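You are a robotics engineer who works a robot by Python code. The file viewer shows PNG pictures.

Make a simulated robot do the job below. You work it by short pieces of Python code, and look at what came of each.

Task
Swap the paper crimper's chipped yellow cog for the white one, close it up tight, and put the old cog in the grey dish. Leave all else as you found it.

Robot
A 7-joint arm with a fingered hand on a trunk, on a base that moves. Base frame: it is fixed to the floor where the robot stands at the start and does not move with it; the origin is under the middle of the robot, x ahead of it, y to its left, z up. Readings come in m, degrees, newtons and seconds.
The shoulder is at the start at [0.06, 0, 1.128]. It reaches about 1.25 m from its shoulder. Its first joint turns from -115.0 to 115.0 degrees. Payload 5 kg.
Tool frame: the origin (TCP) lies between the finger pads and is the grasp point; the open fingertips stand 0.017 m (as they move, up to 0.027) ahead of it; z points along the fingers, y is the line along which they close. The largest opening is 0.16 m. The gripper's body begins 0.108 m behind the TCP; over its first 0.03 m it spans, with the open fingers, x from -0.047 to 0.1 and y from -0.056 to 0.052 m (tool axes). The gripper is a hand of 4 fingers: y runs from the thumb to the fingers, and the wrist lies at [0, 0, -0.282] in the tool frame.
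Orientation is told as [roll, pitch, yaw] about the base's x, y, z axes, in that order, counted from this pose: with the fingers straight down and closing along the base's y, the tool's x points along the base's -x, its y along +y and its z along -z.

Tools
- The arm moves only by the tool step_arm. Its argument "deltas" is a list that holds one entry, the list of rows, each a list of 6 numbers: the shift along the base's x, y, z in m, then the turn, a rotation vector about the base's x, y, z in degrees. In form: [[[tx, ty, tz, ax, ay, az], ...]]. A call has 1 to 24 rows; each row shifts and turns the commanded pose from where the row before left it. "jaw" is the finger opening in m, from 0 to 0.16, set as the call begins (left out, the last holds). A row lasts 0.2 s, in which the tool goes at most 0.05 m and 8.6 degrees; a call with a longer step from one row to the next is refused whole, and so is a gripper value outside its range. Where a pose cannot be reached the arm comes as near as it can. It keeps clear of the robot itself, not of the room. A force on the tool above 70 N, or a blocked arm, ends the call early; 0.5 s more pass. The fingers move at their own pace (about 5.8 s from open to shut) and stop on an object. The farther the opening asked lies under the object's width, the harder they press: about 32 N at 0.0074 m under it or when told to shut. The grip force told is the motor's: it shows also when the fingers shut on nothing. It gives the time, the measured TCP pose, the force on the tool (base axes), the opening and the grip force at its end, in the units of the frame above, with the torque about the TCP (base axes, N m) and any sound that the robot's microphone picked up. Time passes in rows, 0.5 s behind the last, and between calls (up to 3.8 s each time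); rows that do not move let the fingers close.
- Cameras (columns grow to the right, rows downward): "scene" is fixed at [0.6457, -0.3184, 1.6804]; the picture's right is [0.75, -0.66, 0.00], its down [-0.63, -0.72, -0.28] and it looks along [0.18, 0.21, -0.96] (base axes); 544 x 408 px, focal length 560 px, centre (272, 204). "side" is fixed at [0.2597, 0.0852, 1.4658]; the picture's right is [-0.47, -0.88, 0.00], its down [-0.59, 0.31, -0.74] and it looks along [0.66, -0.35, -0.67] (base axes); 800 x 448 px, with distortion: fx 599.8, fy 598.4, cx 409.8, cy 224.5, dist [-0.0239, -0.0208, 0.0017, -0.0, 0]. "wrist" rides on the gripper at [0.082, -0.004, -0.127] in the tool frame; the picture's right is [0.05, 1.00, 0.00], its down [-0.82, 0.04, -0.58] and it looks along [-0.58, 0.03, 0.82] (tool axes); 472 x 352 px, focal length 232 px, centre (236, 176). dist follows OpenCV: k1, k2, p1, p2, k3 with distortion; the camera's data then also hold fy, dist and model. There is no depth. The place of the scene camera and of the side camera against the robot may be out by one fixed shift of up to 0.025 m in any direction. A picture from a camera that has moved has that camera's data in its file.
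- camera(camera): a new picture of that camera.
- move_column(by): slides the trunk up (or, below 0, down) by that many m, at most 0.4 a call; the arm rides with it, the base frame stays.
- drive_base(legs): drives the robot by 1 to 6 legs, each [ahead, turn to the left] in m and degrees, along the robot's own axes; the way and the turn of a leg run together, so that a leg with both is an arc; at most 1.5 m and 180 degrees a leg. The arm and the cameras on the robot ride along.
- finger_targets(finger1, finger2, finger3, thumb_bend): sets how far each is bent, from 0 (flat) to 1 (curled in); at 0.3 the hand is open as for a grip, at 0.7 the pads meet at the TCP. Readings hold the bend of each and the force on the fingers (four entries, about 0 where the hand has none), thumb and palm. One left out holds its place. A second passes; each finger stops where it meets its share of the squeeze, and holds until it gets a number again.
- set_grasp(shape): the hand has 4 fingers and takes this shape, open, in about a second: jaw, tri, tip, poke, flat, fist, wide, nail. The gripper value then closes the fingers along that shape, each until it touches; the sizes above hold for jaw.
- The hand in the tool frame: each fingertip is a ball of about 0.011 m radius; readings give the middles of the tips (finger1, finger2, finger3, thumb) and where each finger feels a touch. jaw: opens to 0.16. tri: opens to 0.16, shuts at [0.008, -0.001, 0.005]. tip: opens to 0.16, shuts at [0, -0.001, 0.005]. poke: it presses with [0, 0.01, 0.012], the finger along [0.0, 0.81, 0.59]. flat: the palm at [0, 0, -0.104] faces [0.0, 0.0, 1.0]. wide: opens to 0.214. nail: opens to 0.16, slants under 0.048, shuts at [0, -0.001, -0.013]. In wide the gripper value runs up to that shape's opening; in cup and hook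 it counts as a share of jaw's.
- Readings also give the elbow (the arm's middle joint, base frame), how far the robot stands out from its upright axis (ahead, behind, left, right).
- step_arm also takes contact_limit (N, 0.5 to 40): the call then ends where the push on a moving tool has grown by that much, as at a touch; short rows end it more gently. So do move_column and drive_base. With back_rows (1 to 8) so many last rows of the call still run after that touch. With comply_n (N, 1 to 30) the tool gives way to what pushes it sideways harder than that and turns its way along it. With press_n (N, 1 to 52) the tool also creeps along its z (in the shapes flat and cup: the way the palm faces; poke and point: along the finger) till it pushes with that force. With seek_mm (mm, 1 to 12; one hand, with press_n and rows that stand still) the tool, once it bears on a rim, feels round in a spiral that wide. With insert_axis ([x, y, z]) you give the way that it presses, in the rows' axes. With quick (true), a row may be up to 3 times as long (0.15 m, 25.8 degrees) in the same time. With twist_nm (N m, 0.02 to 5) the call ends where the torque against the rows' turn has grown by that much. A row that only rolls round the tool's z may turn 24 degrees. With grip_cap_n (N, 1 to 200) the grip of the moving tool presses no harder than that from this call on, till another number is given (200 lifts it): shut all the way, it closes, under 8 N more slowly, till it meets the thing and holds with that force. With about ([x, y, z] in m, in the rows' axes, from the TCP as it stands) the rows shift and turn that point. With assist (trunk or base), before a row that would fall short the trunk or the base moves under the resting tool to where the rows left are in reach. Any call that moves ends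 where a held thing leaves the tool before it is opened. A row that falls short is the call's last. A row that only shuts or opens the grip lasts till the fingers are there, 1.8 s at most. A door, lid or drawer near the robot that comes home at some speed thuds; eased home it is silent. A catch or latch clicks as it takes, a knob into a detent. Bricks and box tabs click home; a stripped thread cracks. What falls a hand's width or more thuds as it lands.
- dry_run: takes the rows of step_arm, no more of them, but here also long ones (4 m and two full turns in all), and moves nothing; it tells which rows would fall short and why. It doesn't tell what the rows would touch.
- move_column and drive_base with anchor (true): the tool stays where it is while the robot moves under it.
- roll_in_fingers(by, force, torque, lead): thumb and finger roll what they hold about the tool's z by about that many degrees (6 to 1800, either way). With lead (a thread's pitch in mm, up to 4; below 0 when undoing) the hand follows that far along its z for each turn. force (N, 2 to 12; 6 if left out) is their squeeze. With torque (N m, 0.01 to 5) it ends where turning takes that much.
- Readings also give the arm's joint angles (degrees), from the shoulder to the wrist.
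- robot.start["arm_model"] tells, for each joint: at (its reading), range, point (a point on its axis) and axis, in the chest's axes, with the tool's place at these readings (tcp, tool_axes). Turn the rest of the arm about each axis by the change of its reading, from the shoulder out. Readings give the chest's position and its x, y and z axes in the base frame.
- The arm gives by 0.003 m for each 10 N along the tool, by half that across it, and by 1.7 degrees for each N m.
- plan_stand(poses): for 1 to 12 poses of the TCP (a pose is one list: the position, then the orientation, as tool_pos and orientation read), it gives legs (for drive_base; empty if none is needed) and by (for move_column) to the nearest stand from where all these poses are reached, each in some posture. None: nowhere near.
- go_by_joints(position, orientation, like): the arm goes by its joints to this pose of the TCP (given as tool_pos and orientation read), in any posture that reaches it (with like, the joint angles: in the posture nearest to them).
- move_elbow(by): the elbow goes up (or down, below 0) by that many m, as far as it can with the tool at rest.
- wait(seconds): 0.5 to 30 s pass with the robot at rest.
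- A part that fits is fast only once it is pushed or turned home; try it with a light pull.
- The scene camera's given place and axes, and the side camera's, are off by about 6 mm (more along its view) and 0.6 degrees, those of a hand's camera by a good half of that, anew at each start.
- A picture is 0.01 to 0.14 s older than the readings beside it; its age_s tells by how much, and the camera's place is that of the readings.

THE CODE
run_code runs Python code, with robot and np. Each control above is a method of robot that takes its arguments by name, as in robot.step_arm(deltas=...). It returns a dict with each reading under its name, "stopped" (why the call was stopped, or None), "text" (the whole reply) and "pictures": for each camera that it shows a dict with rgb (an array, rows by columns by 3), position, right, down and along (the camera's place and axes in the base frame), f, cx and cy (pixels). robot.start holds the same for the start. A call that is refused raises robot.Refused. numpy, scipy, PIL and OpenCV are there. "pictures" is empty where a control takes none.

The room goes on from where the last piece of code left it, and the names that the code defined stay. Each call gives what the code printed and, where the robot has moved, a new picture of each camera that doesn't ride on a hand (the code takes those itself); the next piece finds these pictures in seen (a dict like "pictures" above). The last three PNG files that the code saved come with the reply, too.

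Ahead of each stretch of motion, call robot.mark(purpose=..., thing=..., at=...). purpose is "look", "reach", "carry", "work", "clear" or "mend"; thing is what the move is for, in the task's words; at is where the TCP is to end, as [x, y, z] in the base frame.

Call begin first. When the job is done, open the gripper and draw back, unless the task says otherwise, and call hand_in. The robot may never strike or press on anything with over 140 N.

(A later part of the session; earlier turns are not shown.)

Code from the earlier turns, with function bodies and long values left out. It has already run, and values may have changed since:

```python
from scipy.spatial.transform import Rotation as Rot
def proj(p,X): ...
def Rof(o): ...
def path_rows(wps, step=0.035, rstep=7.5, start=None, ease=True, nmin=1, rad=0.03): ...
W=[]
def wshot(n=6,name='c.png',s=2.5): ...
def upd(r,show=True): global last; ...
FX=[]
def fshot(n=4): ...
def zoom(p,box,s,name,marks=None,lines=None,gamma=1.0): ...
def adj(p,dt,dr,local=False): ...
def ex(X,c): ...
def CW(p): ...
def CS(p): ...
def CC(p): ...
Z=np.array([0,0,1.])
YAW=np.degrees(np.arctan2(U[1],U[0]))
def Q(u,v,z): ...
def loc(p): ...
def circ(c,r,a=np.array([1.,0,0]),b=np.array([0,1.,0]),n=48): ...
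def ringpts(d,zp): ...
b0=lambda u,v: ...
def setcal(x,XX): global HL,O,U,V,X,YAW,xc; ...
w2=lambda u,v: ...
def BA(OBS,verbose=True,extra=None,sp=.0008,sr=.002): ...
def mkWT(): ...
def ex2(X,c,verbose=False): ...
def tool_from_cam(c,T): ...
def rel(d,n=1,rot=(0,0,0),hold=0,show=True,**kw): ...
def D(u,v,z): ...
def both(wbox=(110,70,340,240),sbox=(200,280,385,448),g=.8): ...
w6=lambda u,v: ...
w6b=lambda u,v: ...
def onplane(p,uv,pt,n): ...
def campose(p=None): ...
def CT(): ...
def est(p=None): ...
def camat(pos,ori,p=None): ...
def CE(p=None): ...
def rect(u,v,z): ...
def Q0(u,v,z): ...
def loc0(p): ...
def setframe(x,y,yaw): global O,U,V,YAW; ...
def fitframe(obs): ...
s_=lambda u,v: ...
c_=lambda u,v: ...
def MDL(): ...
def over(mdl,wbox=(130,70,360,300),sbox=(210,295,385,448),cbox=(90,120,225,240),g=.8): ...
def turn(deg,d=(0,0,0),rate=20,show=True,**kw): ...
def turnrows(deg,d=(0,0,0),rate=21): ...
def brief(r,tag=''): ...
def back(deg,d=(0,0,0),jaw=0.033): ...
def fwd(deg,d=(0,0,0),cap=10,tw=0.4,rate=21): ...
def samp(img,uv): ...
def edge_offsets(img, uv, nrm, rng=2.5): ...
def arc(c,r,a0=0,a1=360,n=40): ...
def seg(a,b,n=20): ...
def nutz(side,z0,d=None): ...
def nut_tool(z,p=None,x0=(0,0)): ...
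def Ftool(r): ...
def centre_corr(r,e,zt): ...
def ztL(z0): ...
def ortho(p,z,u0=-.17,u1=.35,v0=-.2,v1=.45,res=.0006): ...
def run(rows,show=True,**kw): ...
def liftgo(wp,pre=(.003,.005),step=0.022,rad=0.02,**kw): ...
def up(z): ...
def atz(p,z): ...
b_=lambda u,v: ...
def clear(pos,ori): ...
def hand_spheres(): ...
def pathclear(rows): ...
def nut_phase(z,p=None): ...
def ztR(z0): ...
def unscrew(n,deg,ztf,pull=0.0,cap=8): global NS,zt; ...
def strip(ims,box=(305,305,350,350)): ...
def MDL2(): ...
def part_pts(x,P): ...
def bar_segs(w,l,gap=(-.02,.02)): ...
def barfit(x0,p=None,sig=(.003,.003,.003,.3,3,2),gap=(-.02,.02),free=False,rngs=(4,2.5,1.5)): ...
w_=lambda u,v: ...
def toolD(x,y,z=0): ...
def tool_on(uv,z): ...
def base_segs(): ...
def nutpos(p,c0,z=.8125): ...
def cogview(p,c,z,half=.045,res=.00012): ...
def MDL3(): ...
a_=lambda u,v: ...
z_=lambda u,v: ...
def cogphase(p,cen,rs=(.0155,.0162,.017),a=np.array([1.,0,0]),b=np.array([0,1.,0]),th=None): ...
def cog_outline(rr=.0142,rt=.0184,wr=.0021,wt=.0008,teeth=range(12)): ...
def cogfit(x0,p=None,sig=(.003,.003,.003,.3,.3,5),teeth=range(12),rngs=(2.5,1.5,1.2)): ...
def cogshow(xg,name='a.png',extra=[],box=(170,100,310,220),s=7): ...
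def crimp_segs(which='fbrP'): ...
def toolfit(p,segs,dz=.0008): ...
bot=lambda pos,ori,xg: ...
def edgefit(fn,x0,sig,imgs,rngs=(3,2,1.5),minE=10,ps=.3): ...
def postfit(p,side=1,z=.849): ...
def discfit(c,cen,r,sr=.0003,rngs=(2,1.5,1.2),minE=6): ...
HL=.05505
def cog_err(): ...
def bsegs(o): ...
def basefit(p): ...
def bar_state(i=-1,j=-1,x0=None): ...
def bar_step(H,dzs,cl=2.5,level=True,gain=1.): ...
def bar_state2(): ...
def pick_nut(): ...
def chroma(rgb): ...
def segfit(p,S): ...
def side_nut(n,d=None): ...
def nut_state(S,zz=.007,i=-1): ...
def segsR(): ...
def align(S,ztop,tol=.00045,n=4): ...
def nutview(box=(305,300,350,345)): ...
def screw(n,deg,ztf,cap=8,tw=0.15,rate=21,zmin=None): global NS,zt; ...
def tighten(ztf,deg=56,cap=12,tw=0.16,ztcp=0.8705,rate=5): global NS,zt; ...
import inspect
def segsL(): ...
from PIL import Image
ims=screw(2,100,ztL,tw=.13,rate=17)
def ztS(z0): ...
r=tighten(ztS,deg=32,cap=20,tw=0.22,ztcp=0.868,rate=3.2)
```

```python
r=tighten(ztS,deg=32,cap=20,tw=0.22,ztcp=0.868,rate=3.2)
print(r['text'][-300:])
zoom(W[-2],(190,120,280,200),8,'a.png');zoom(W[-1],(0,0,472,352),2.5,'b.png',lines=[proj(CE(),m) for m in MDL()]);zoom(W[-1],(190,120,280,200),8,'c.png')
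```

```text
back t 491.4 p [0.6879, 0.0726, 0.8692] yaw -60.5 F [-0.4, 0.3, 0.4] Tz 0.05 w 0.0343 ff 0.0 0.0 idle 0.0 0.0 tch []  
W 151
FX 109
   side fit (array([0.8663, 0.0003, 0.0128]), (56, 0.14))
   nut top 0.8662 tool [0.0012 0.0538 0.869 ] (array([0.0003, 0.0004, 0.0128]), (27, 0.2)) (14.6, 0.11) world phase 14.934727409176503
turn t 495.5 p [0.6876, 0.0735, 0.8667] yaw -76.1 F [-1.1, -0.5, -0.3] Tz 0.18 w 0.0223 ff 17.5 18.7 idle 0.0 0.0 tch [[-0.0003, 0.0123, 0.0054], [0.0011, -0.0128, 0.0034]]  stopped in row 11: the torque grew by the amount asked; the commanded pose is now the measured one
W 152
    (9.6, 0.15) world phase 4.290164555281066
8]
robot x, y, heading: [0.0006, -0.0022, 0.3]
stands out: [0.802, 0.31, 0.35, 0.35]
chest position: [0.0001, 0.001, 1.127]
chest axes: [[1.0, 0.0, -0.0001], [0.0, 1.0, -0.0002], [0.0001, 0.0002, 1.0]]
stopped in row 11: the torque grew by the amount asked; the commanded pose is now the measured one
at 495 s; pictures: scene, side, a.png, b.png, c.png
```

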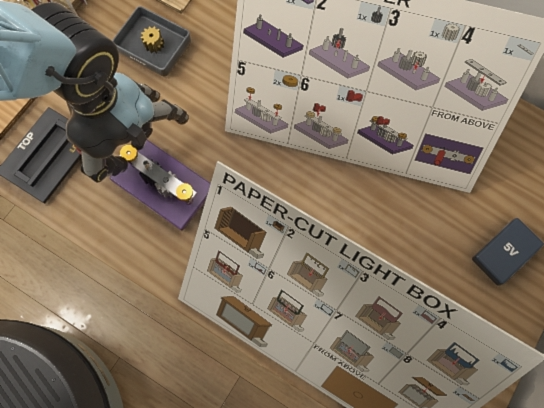

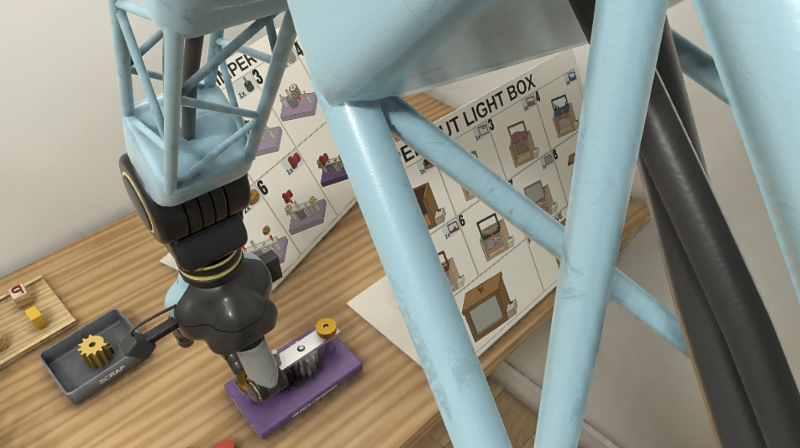

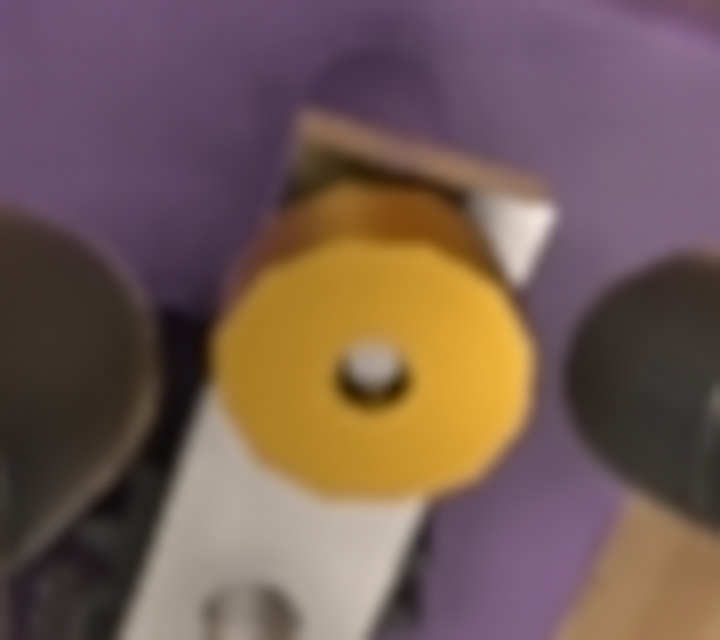

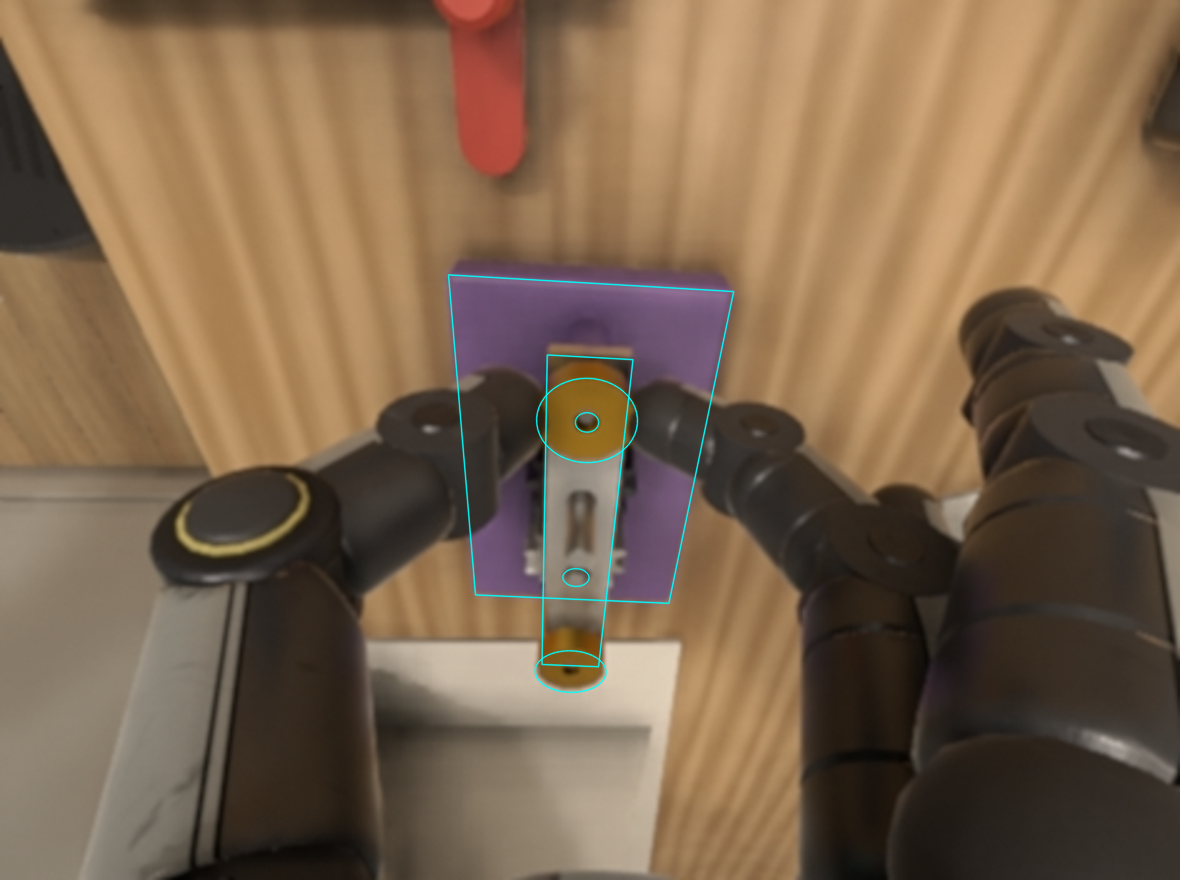

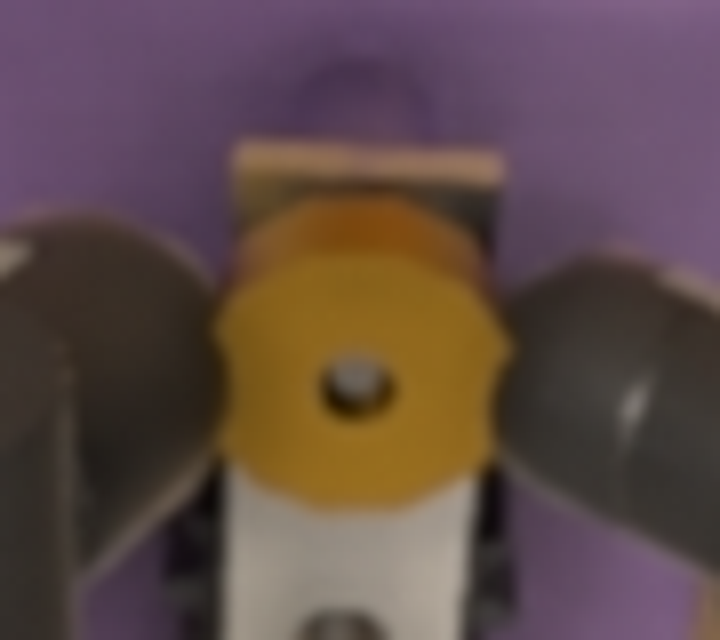

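```python
def crank_mdl(h,ang,zt_,r=.009,L=.034,rk=.009,zk=.0245):
    a=np.radians(ang); e=np.array([np.cos(a),np.sin(a),0]); n=np.array([-e[1],e[0],0]); c=np.array([h[0],h[1],zt_])
    return [arc(c,r,ang+90,ang+270),seg(c+r*n,c+r*n+.022*e,12),seg(c-r*n,c-r*n+.022*e,12),circ(c+L*e+Z*zk,rk)]
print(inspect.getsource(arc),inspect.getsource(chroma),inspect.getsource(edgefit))
h0=np.array([.645,.124]); ims=[]
for i,box in((115,(140,0,270,80)),(145,(250,0,380,80)),(146,(80,55,210,135)),(150,(100,0,230,80))):
    c=CE(W[i]); ims.append(np.array(zoom(W[i],box,5,None,lines=[proj(c,m) for m in crank_mdl(h0,107,.816)])))
Image.fromarray(np.vstack([np.hstack(ims[:2]),np.hstack(ims[2:])])).save('a.png')
ims=[]
for i in (3,4,5,6,7,8):
    print(i,W[i]['tool_pos'],W[i]['ori'],W[i]['tips'][[1,3]].tolist()); ims.append(np.array(zoom(W[i],(180,70,290,200),4,None)))
Image.fromarray(np.vstack([np.hstack(ims[:3]),np.hstack(ims[3:])])).save('b.png')
```

```text
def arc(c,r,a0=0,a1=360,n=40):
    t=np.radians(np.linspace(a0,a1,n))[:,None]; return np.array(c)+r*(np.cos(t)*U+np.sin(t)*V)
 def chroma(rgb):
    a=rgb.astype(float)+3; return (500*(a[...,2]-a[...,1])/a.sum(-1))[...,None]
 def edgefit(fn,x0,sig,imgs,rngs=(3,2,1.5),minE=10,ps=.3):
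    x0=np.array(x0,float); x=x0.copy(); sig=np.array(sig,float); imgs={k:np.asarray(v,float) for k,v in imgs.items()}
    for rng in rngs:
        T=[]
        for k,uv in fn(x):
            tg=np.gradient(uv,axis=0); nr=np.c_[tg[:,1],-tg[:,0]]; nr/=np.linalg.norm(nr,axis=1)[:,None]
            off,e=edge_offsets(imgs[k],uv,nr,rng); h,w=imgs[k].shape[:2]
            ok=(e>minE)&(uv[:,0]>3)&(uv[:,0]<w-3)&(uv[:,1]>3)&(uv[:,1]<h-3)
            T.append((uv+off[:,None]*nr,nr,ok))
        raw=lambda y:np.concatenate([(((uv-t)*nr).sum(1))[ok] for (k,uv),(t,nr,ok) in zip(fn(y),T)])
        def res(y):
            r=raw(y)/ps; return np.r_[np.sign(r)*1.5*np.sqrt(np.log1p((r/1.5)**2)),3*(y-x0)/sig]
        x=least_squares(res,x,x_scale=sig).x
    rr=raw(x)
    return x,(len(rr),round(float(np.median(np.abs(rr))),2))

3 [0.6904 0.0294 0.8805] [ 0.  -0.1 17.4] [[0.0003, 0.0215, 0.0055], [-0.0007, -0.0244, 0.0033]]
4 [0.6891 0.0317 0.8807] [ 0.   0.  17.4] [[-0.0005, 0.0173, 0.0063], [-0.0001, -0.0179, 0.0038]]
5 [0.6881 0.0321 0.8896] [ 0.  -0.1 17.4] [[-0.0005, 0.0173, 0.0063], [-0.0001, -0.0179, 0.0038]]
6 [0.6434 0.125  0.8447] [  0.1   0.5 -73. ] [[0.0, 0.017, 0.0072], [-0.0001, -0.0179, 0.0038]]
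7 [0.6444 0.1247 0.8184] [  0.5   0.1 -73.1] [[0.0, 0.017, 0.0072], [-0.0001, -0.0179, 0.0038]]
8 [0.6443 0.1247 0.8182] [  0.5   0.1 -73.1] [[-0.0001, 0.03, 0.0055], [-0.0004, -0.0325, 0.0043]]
at 495 s; pictures: a.png, b.png
```

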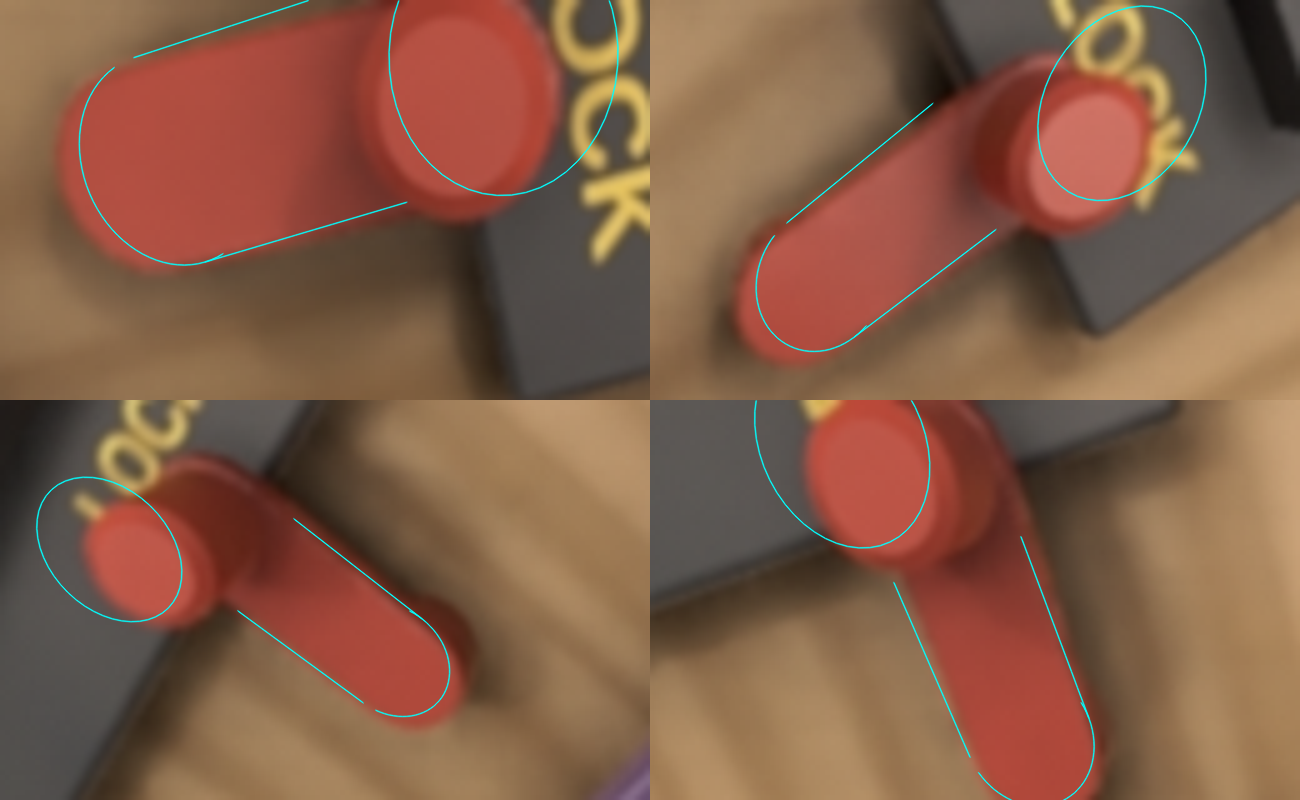

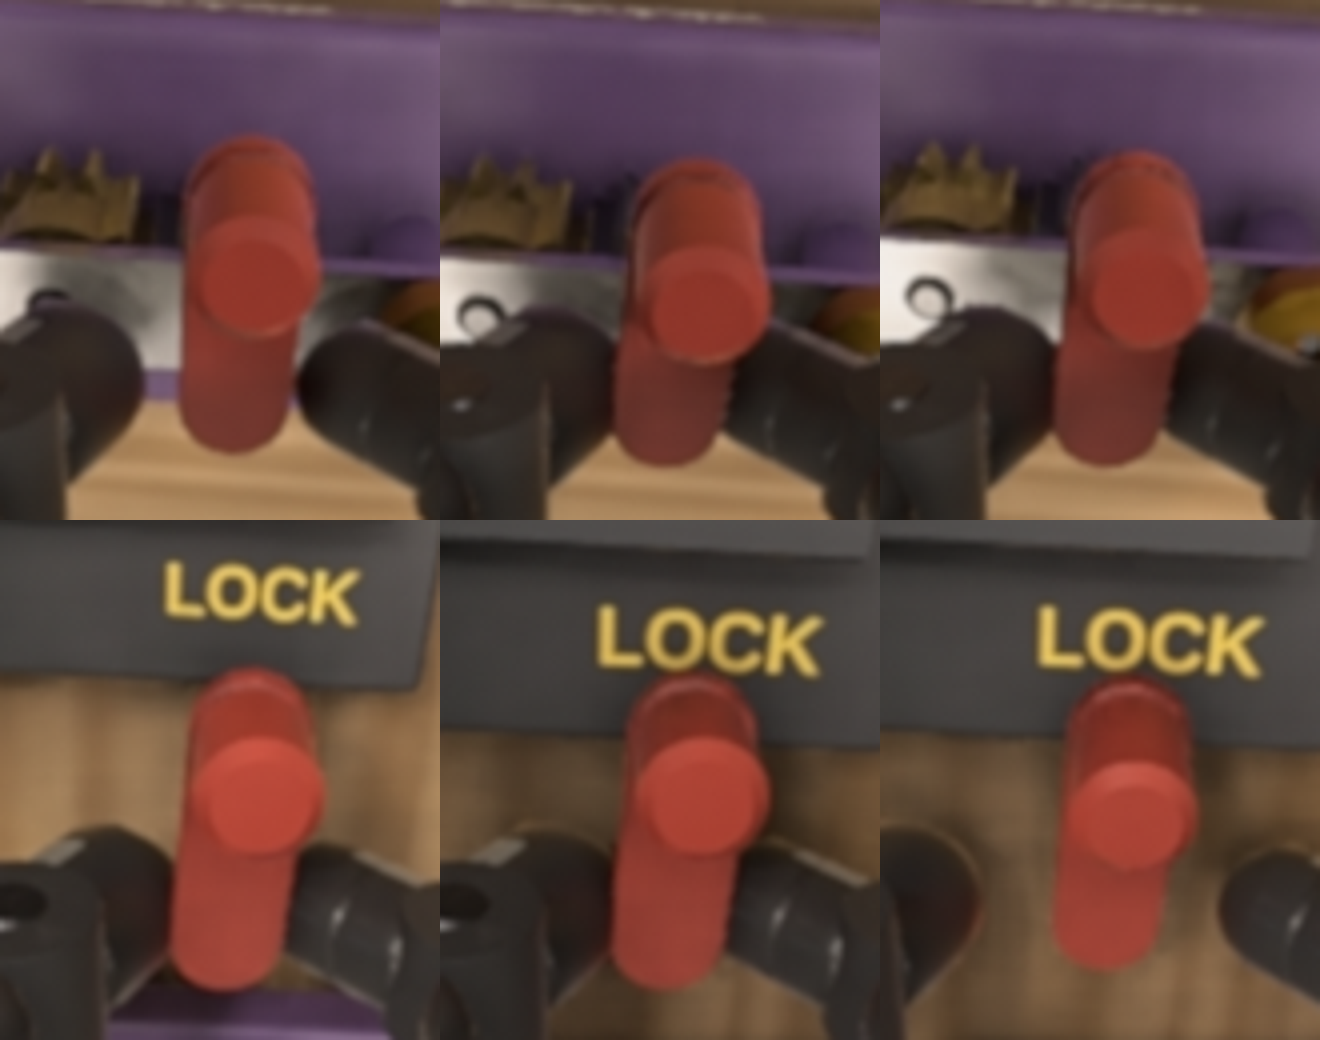

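```python
def arcb(c,r,a0,a1,n=24):
    t=np.radians(np.linspace(a0,a1,n)); return np.array(c)+r*np.c_[np.cos(t),np.sin(t),0*t]
def crank_parts(dm):
    r,L,zk,rk=dm
    return {'end':arcb([0,0,0],r,100,260),'l':seg(np.array([.002,r,0]),np.array([.018,r,0]),12),'r':seg(np.array([.002,-r,0]),np.array([.018,-r,0]),12),'knob':arcb([L,0,zk],rk,0,350,30)}
def crank_pose(x): return np.array(x[:3]),Rot.from_euler('xyz',x[3:6],degrees=True).as_matrix()
def crank_pts(x,dm,keys=('end','l','r','knob')):
    t,R=crank_pose(x); P=crank_parts(dm); return [t+P[k]@R.T for k in keys]
# knob top centre by triangulation
obs=[(115,(140+450/5,0+105/5)),(145,(250+(1085-650)/5,157/5)),(146,(80+135/5,55+(567-400)/5)),(150,(100+(865-650)/5,(482-400)/5)),(8,(180+(1135-880)/4,70+(820-520)/4))]
A=np.zeros((3,3));b=np.zeros(3)
for i,uv in obs:
    c=CE(W[i]); o=c['position']; dd=np.array(c['along'])+(uv[0]-.5-c['cx'])/c['f']*np.array(c['right'])+(uv[1]-.5-c['cy'])/c['f']*np.array(c['down']); dd/=np.linalg.norm(dd)
    M=np.eye(3)-np.outer(dd,dd); A+=M; b+=M@o
kn=np.linalg.solve(A,b); print('knob',kn)
views=[115,118,145,143,146,126,150,8]; cams={i:CE(W[i]) for i in views}
f=lambda x:[(i,proj(cams[i],m)) for i in views for m in crank_pts(x[:6],x[6:])]
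x0=[.6463,.1228,.816,0,0,107,.0088,np.hypot(kn[0]-.6463,kn[1]-.1228),kn[2]-.816,.0062]
x,q=edgefit(f,x0,[.004,.004,.003,4,4,5,.001,.003,.003,.001],{i:W[i]['rgb'] for i in views},rngs=(4,3,2,1.5)); print(x,q)
CP=x[:6].copy(); DM=x[6:].copy()
ims=[]
for i,box in((115,(140,0,270,80)),(145,(250,0,380,80)),(146,(80,55,210,135)),(8,(170,105,300,185))):
    ims.append(np.array(zoom(W[i],box,5,None,lines=[proj(cams[i],m) for m in crank_pts(CP,DM)])))
Image.fromarray(np.vstack([np.hstack(ims[:2]),np.hstack(ims[2:])])).save('a.png')
```

```text
knob [0.6375 0.1531 0.8413]
[  0.6459   0.1214   0.8159  -0.0899  -0.0747 104.5033   0.0087   0.0333   0.0242   0.007 ] (506, 0.37)
at 495 s; pictures: a.png
```

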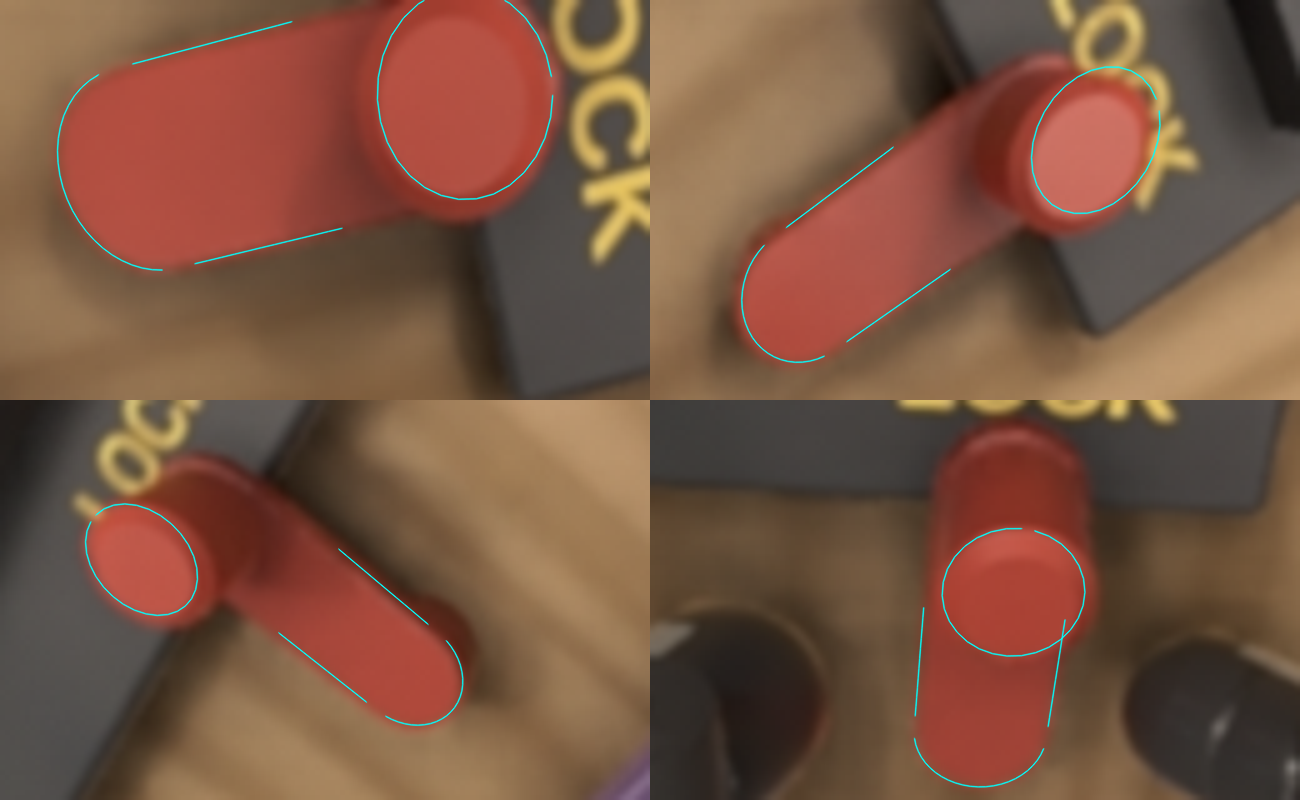

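```python
wshot(name=None); p0,o0=est()
ea=np.array([np.cos(np.radians(CP[5])),np.sin(np.radians(CP[5])),0]); yc=CP[5]-180
g=np.array([CP[0],CP[1],.8188])+.0012*ea
robot.mark(purpose='clear',thing='left nut',at=(p0+Z*.009).tolist())
r=run([[0]*6,[0,0,.003,0,0,0],[0,0,.006,0,0,0]],jaw=0.034)
if not r['stopped']:
    robot.mark(purpose='reach',thing='red crank',at=g.tolist())
    wp=[(atz(p0,.897),[0,0,yc]),(atz(g,.89),[0,0,yc]),(atz(g,.829),[0,0,yc])]
    r=run(path_rows(wp,step=.02,rad=.018,start=(p0+Z*.009,o0)))
wshot(); fshot()
def crank_tool(x0,p=None,sig=(.003,.003,.0003,.5,.5,4),keys=('end','l','r')):
    p=p or W[-1]; T=CT()
    def f(x):
        P=crank_pts(x,DM,keys); return [('w',proj(T,m if k in('end','knob') else m[:6])) for k,m in zip(keys,P)]
    return edgefit(f,x0,sig,{'w':p['rgb']},rngs=(4,2.5,1.5))
e=est(); R=Rof(e[1]); t=R.T@(CP[:3]-e[0]); print(e,t)
x,q=crank_tool([*t,180,0,0]); print(x,q)
zoom(W[-1],(180,70,290,200),7,'a.png',lines=[proj(CT(),m) for m in crank_pts(x,DM)])
```

```text
W 153
t 497.4 pos [0.688, 0.0735, 0.8766] ori [-0.1, -0.1, -76.5] F [0.3, -0.8, 0.0] T [0.03, -0.02, -0.01] w 0.0321 g 0.1 ff [0.0, 0.0, 0.0, 0.0, 0.0, 0.0] stop None
t 499.6 pos [0.6446, 0.1216, 0.8293] ori [-0.2, 0.1, -76.0] F [-0.2, 0.1, 0.2] T [0.0, 0.03, 0.03] w 0.033 g 0.0 ff [0.1, 0.1, 0.0, 0.1, 0.1, 0.1] stop None
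W 154
FX 110
(array([0.6448, 0.1207, 0.8294]), array([ -0.1259,   0.0284, -75.9851])) [0.0005 0.0012 0.0135]
[  0.0006   0.0003   0.0134 180.0093  -0.0031   0.2604] (36, 0.12)
at 500 s; pictures: scene, side, c.png, a.png
```

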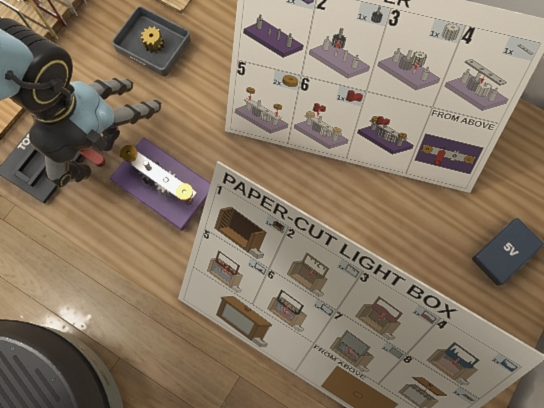

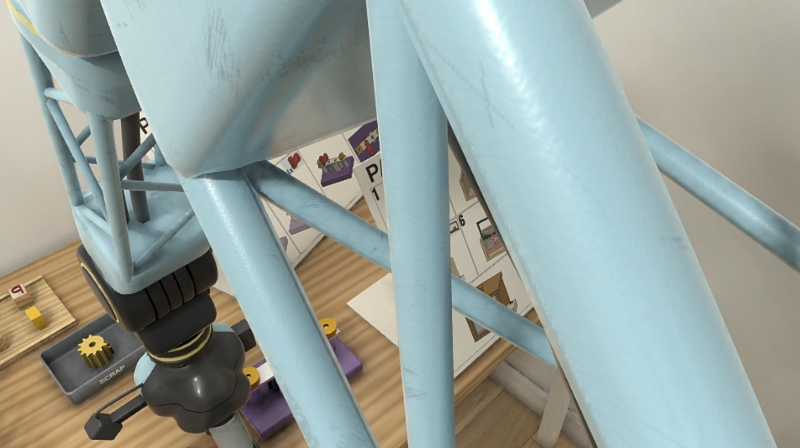

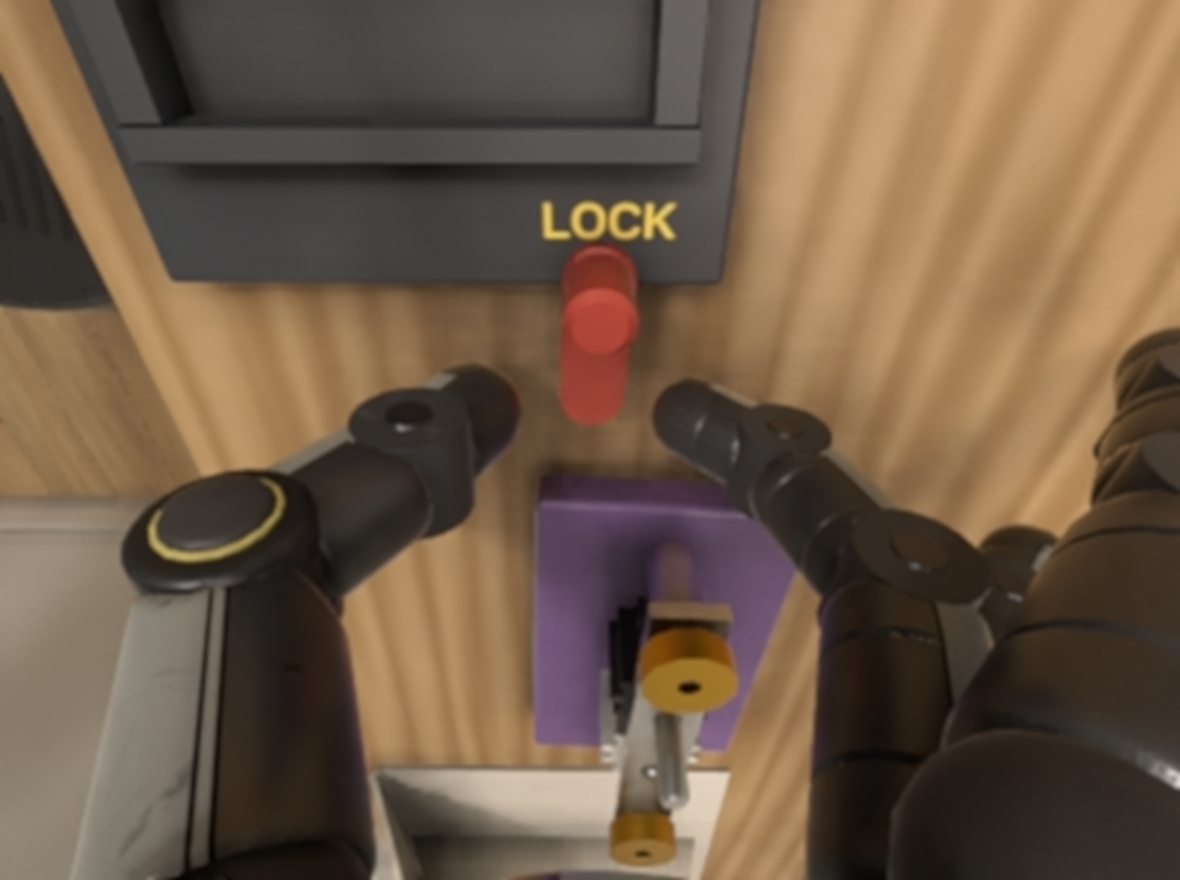

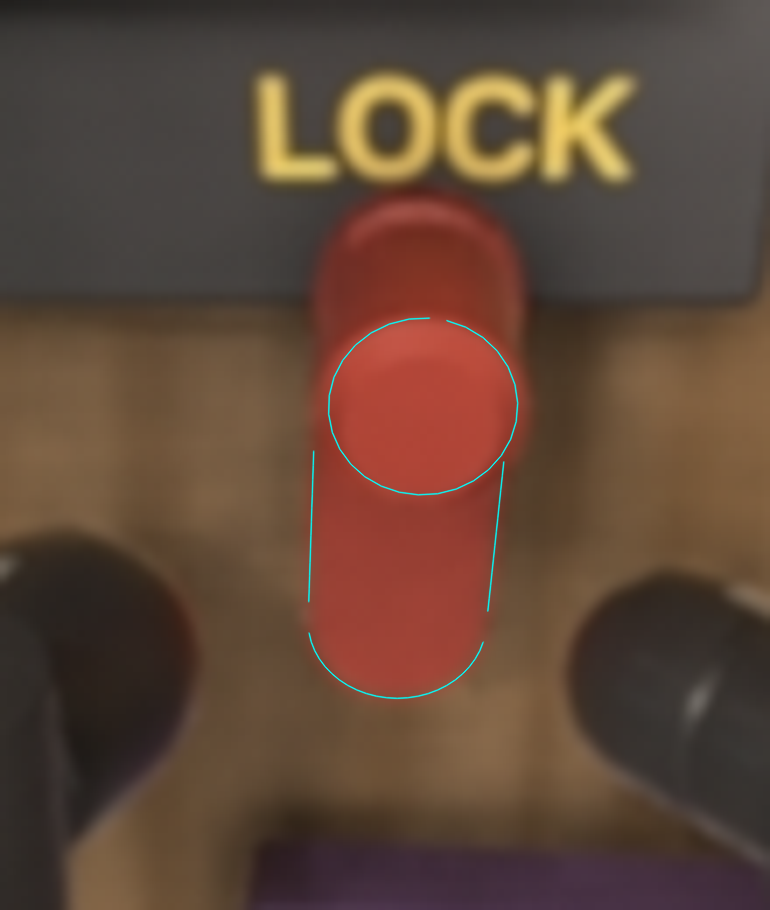

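```python
d=toolD(.0015,.0007); dz=.8188-e[0][2]
r=upd(robot.step_arm(deltas=[[[d[0],d[1],dz*.4,-e[1][0],-e[1][1],0]]+[[0,0,dz*k,0,0,0] for k in (.3,.18,.12)]],contact_limit=2,jaw=0.025))
wshot(name=None); e=est(); R=Rof(e[1]); t=R.T@(CP[:3]-e[0]); print(e,t)
x,q=crank_tool([*t,180,0,0]); print(x,q)
zoom(W[-1],(180,70,290,200),7,'a.png',lines=[proj(CT(),m) for m in crank_pts(x,DM)])
```

```text
t 500.7 pos [0.6463, 0.1253, 0.8203] ori [-0.2, 0.0, -76.0] F [0.1, 0.4, 0.0] T [-0.03, -0.02, -0.03] w 0.0254 g 0.1 ff [0.1, 0.1, 0.0, 0.0, 0.0, 0.0] stop None
W 155
(array([0.6463, 0.1245, 0.8196]), array([ -0.1384,  -0.0128, -75.9521])) [-0.0029 -0.0011  0.0037]
[ -0.0019  -0.0014   0.0037 180.006    0.0146  -0.4015] (36, 0.14)
at 501 s; pictures: scene, side, a.png
```

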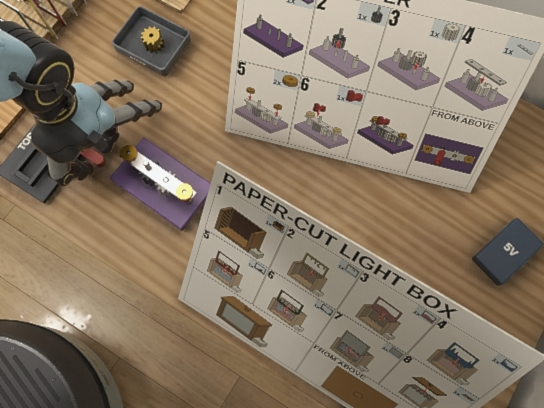

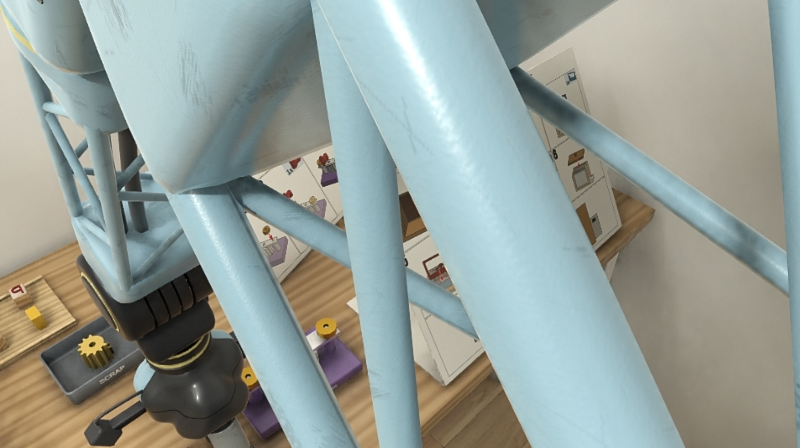

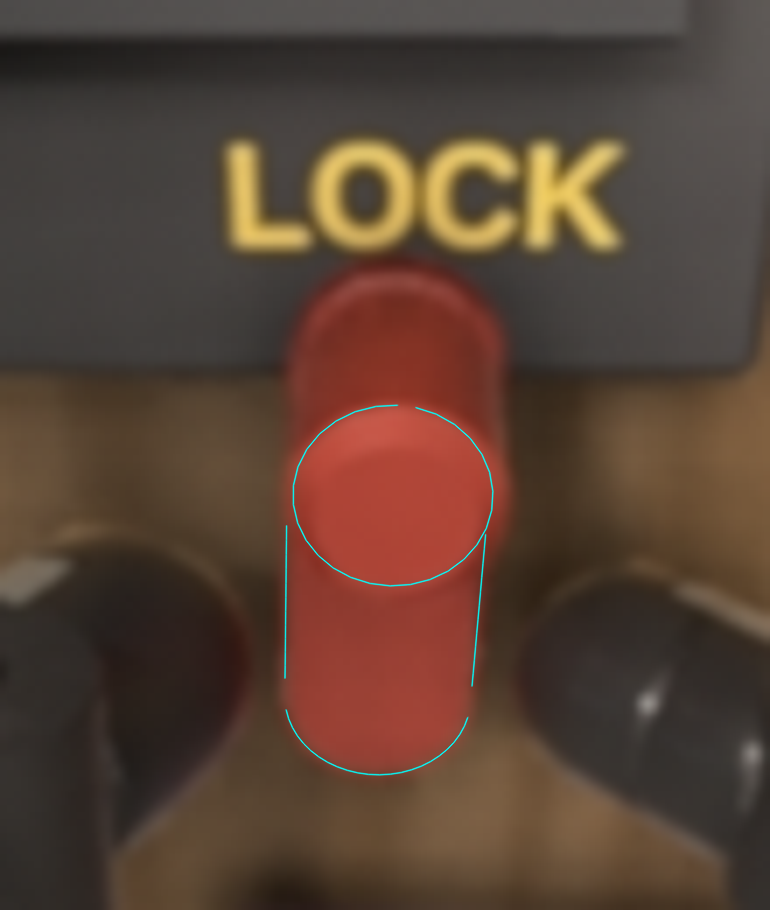

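```python
d=toolD(-.0003,-.0006); d[2]=-.0013
r=upd(robot.step_arm(deltas=[[[*d,0,0,0]]+[[0]*6]*4],jaw=0.0,grip_cap_n=18))
wshot(name=None); e=est(); R=Rof(e[1]); t=R.T@(CP[:3]-e[0]); print(e,t,r['fingertips'])
x,q=crank_tool([*t,180,0,0]); print(x,q)
zoom(W[-1],(180,70,290,200),7,'a.png',lines=[proj(CT(),m) for m in crank_pts(x,DM)])
```

```text
t 502.1 pos [0.6447, 0.1251, 0.8187] ori [-0.2, 0.0, -76.0] F [-0.5, -0.3, 2.6] T [-0.01, 0.08, -0.02] w 0.0147 g 17.5 ff [0.0, 15.2, 0.1, 0.0, 17.5, 0.1] stop None
    {'mean force': [-0.96, -0.23, 3.47], 'touch': [None, [0.0, 0.0075, 0.005], None, [0.0, -0.0113, 0.0061]]}
W 156
(array([0.6454, 0.1236, 0.8192]), array([ -0.1821,  -0.0321, -75.9609])) [-0.0022 -0.0001  0.0032] [[0.0303, 0.1098, -0.0031], [-0.0002, 0.0161, 0.0063], [-0.0304, 0.1128, -0.0044], [0.0005, -0.0199, 0.0043]]
[ -0.0027  -0.0015   0.0032 180.0102  -0.0174   0.9363] (26, 0.21)
at 502 s; pictures: scene, side, a.png
```

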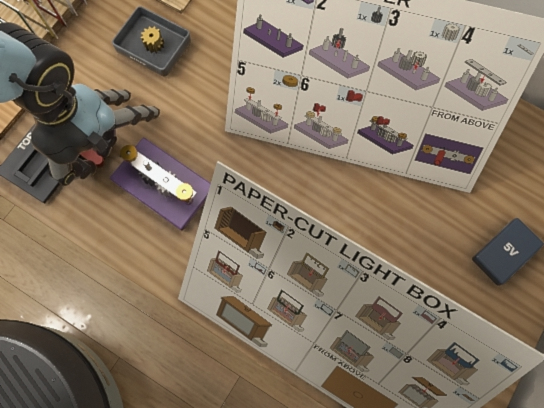

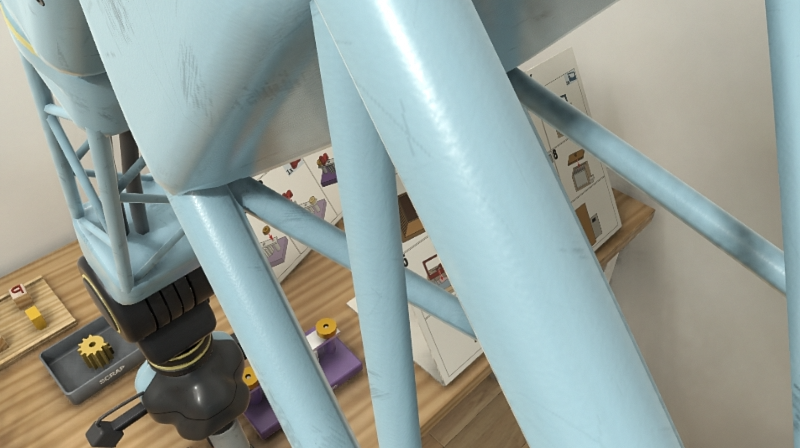

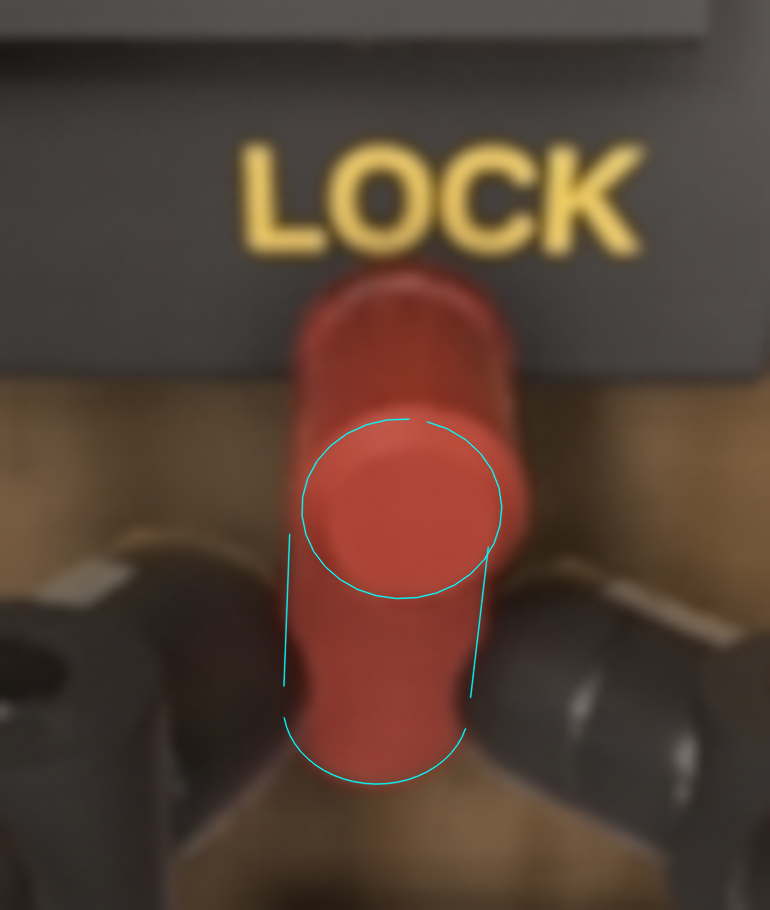

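```python
ims=[]
def view_at(c,P,half,s,lines):
    uv=proj(c,np.array([P]))[0]; b=(int(uv[0]-half),int(uv[1]-half),int(uv[0]+half),int(uv[1]+half)); b=(b[0],b[1],b[0]+2*half,b[1]+2*half)
    return np.array(zoom(c,b,s,None,lines=[proj(c,m) for m in lines]))
Ls=[circ(Q(0,.0167,.879),.0031),circ(Q(0,.0167,.8545),.0045),circ(Q(0,-.0167,.8545),.0045),circ(Q(0,HL,.866),.0127),rect(.0112,.068,.8545)]
for c,h,s in ((CE(W[114]),40,5),(CE(W[154]),40,5),(CE(W[151]),40,5),(CE(W[146]),40,5),(CS(FX[87]['side']),20,10),(CC(FX[110]['scene']),20,10)):
    ims.append(view_at(c,Q(0,.0167,.868),h,s,Ls))
print([i.shape for i in ims])
Image.fromarray(np.vstack([np.hstack(ims[:3]),np.hstack(ims[3:])])).save('a.png')
```

```text
Traceback (most recent call last):
  File "code121", line 7, in <module>
    ims.append(view_at(c,Q(0,.0167,.868),h,s,Ls))
               ~~~~~~~^^^^^^^^^^^^^^^^^^^^^^^^^^
  File "code121", line 3, in view_at
    uv=proj(c,np.array([P]))[0]; b=(int(uv[0]-half),int(uv[1]-half),int(uv[0]+half),int(uv[1]+half)); b=(b[0],b[1],b[0]+2*half,b[1]+2*half)
                                        ~~^^^
IndexError: invalid index to scalar variable.
at 502 s; pictures: none, as the robot has not moved
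```

```python
ims=[]
def view_at(c,P,half,s,lines):
    uv=np.ravel(proj(c,np.array(P))); b=(int(uv[0]-half),int(uv[1]-half)); b=(b[0],b[1],b[0]+2*half,b[1]+2*half)
    return np.array(zoom(c,b,s,None,lines=[proj(c,m) for m in lines]))
for c,h,s in ((CE(W[114]),40,5),(CE(W[154]),40,5),(CE(W[151]),40,5),(CE(W[146]),40,5),(CS(FX[87]['side']),20,10),(CC(FX[110]['scene']),20,10)):
    ims.append(view_at(c,Q(0,.0167,.868),h,s,Ls))
Image.fromarray(np.vstack([np.hstack(ims[:3]),np.hstack(ims[3:])])).save('a.png')
```

```text
at 502 s; pictures: a.png
```

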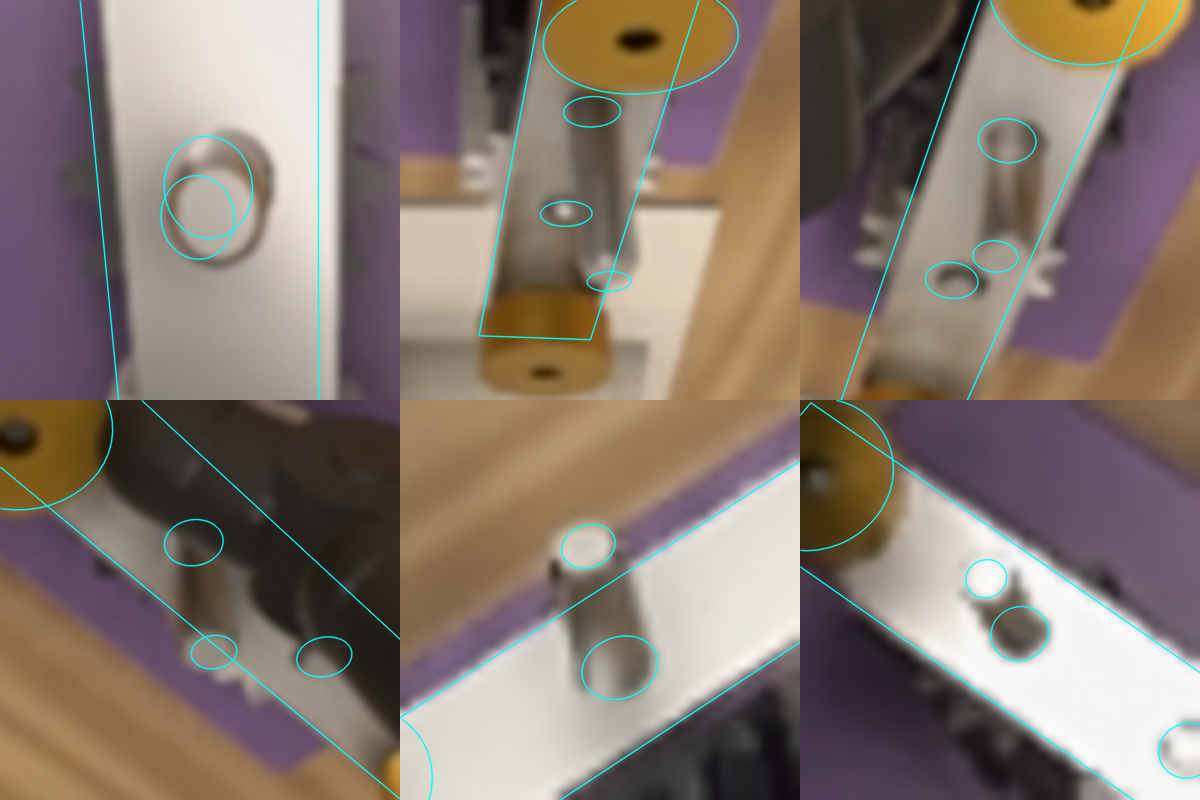

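```python
tg=Q(-.0024,.0167+.0013,.904)
robot.mark(purpose='carry',thing='red crank',at=atz(tg,.885).tolist())
wp=[(up(.915),[0,0,-45]),(atz(tg,.922),[0,0,YAW-4]),(tg,[0,0,YAW])]
p0,o0=est(); rows=[[0,0,.003,0,0,0],[0,0,.006,0,0,0],[0,0,.01,0,0,0]]+path_rows(wp,step=.022,rad=.025,start=(p0+Z*.019,o0)); print(len(rows),pathclear(rows))
r=run(rows)
wshot(); fshot(); e=est()
x,q=crank_tool([-.0024,-.0013,.003,180,0,0]); print(x,q,loc(e[0]),e[1])
zoom(W[-1],(180,70,290,200),7,'a.png',lines=[proj(CT(),m) for m in crank_pts(x,DM)])
c=CS(FX[-1]['side']); zoom(c,(215,300,335,400),8,'b.png',lines=[proj(c,m) for m in Ls[:1]])
```

```text
18 [0.065 0.103]
t 506.1 pos [0.694, 0.0368, 0.9022] ori [0.0, 0.1, 13.6] F [-0.8, 0.5, -0.6] T [0.02, 0.0, -0.01] w 0.0144 g 18.2 ff [0.1, 15.6, 0.0, 0.0, 15.7, 0.0] stop None
    {'touch': [None, [0.0002, 0.0081, 0.0054], None, [-0.0003, -0.0108, 0.0036]]}
W 157
FX 111
[ -0.0023  -0.0013   0.003  180.0108  -0.0092   1.8852] (24, 0.09) [-0.0023  0.0179  0.9024] [-0.0375  0.0733 13.6142]
at 506 s; pictures: scene, side, c.png, a.png, b.png
```

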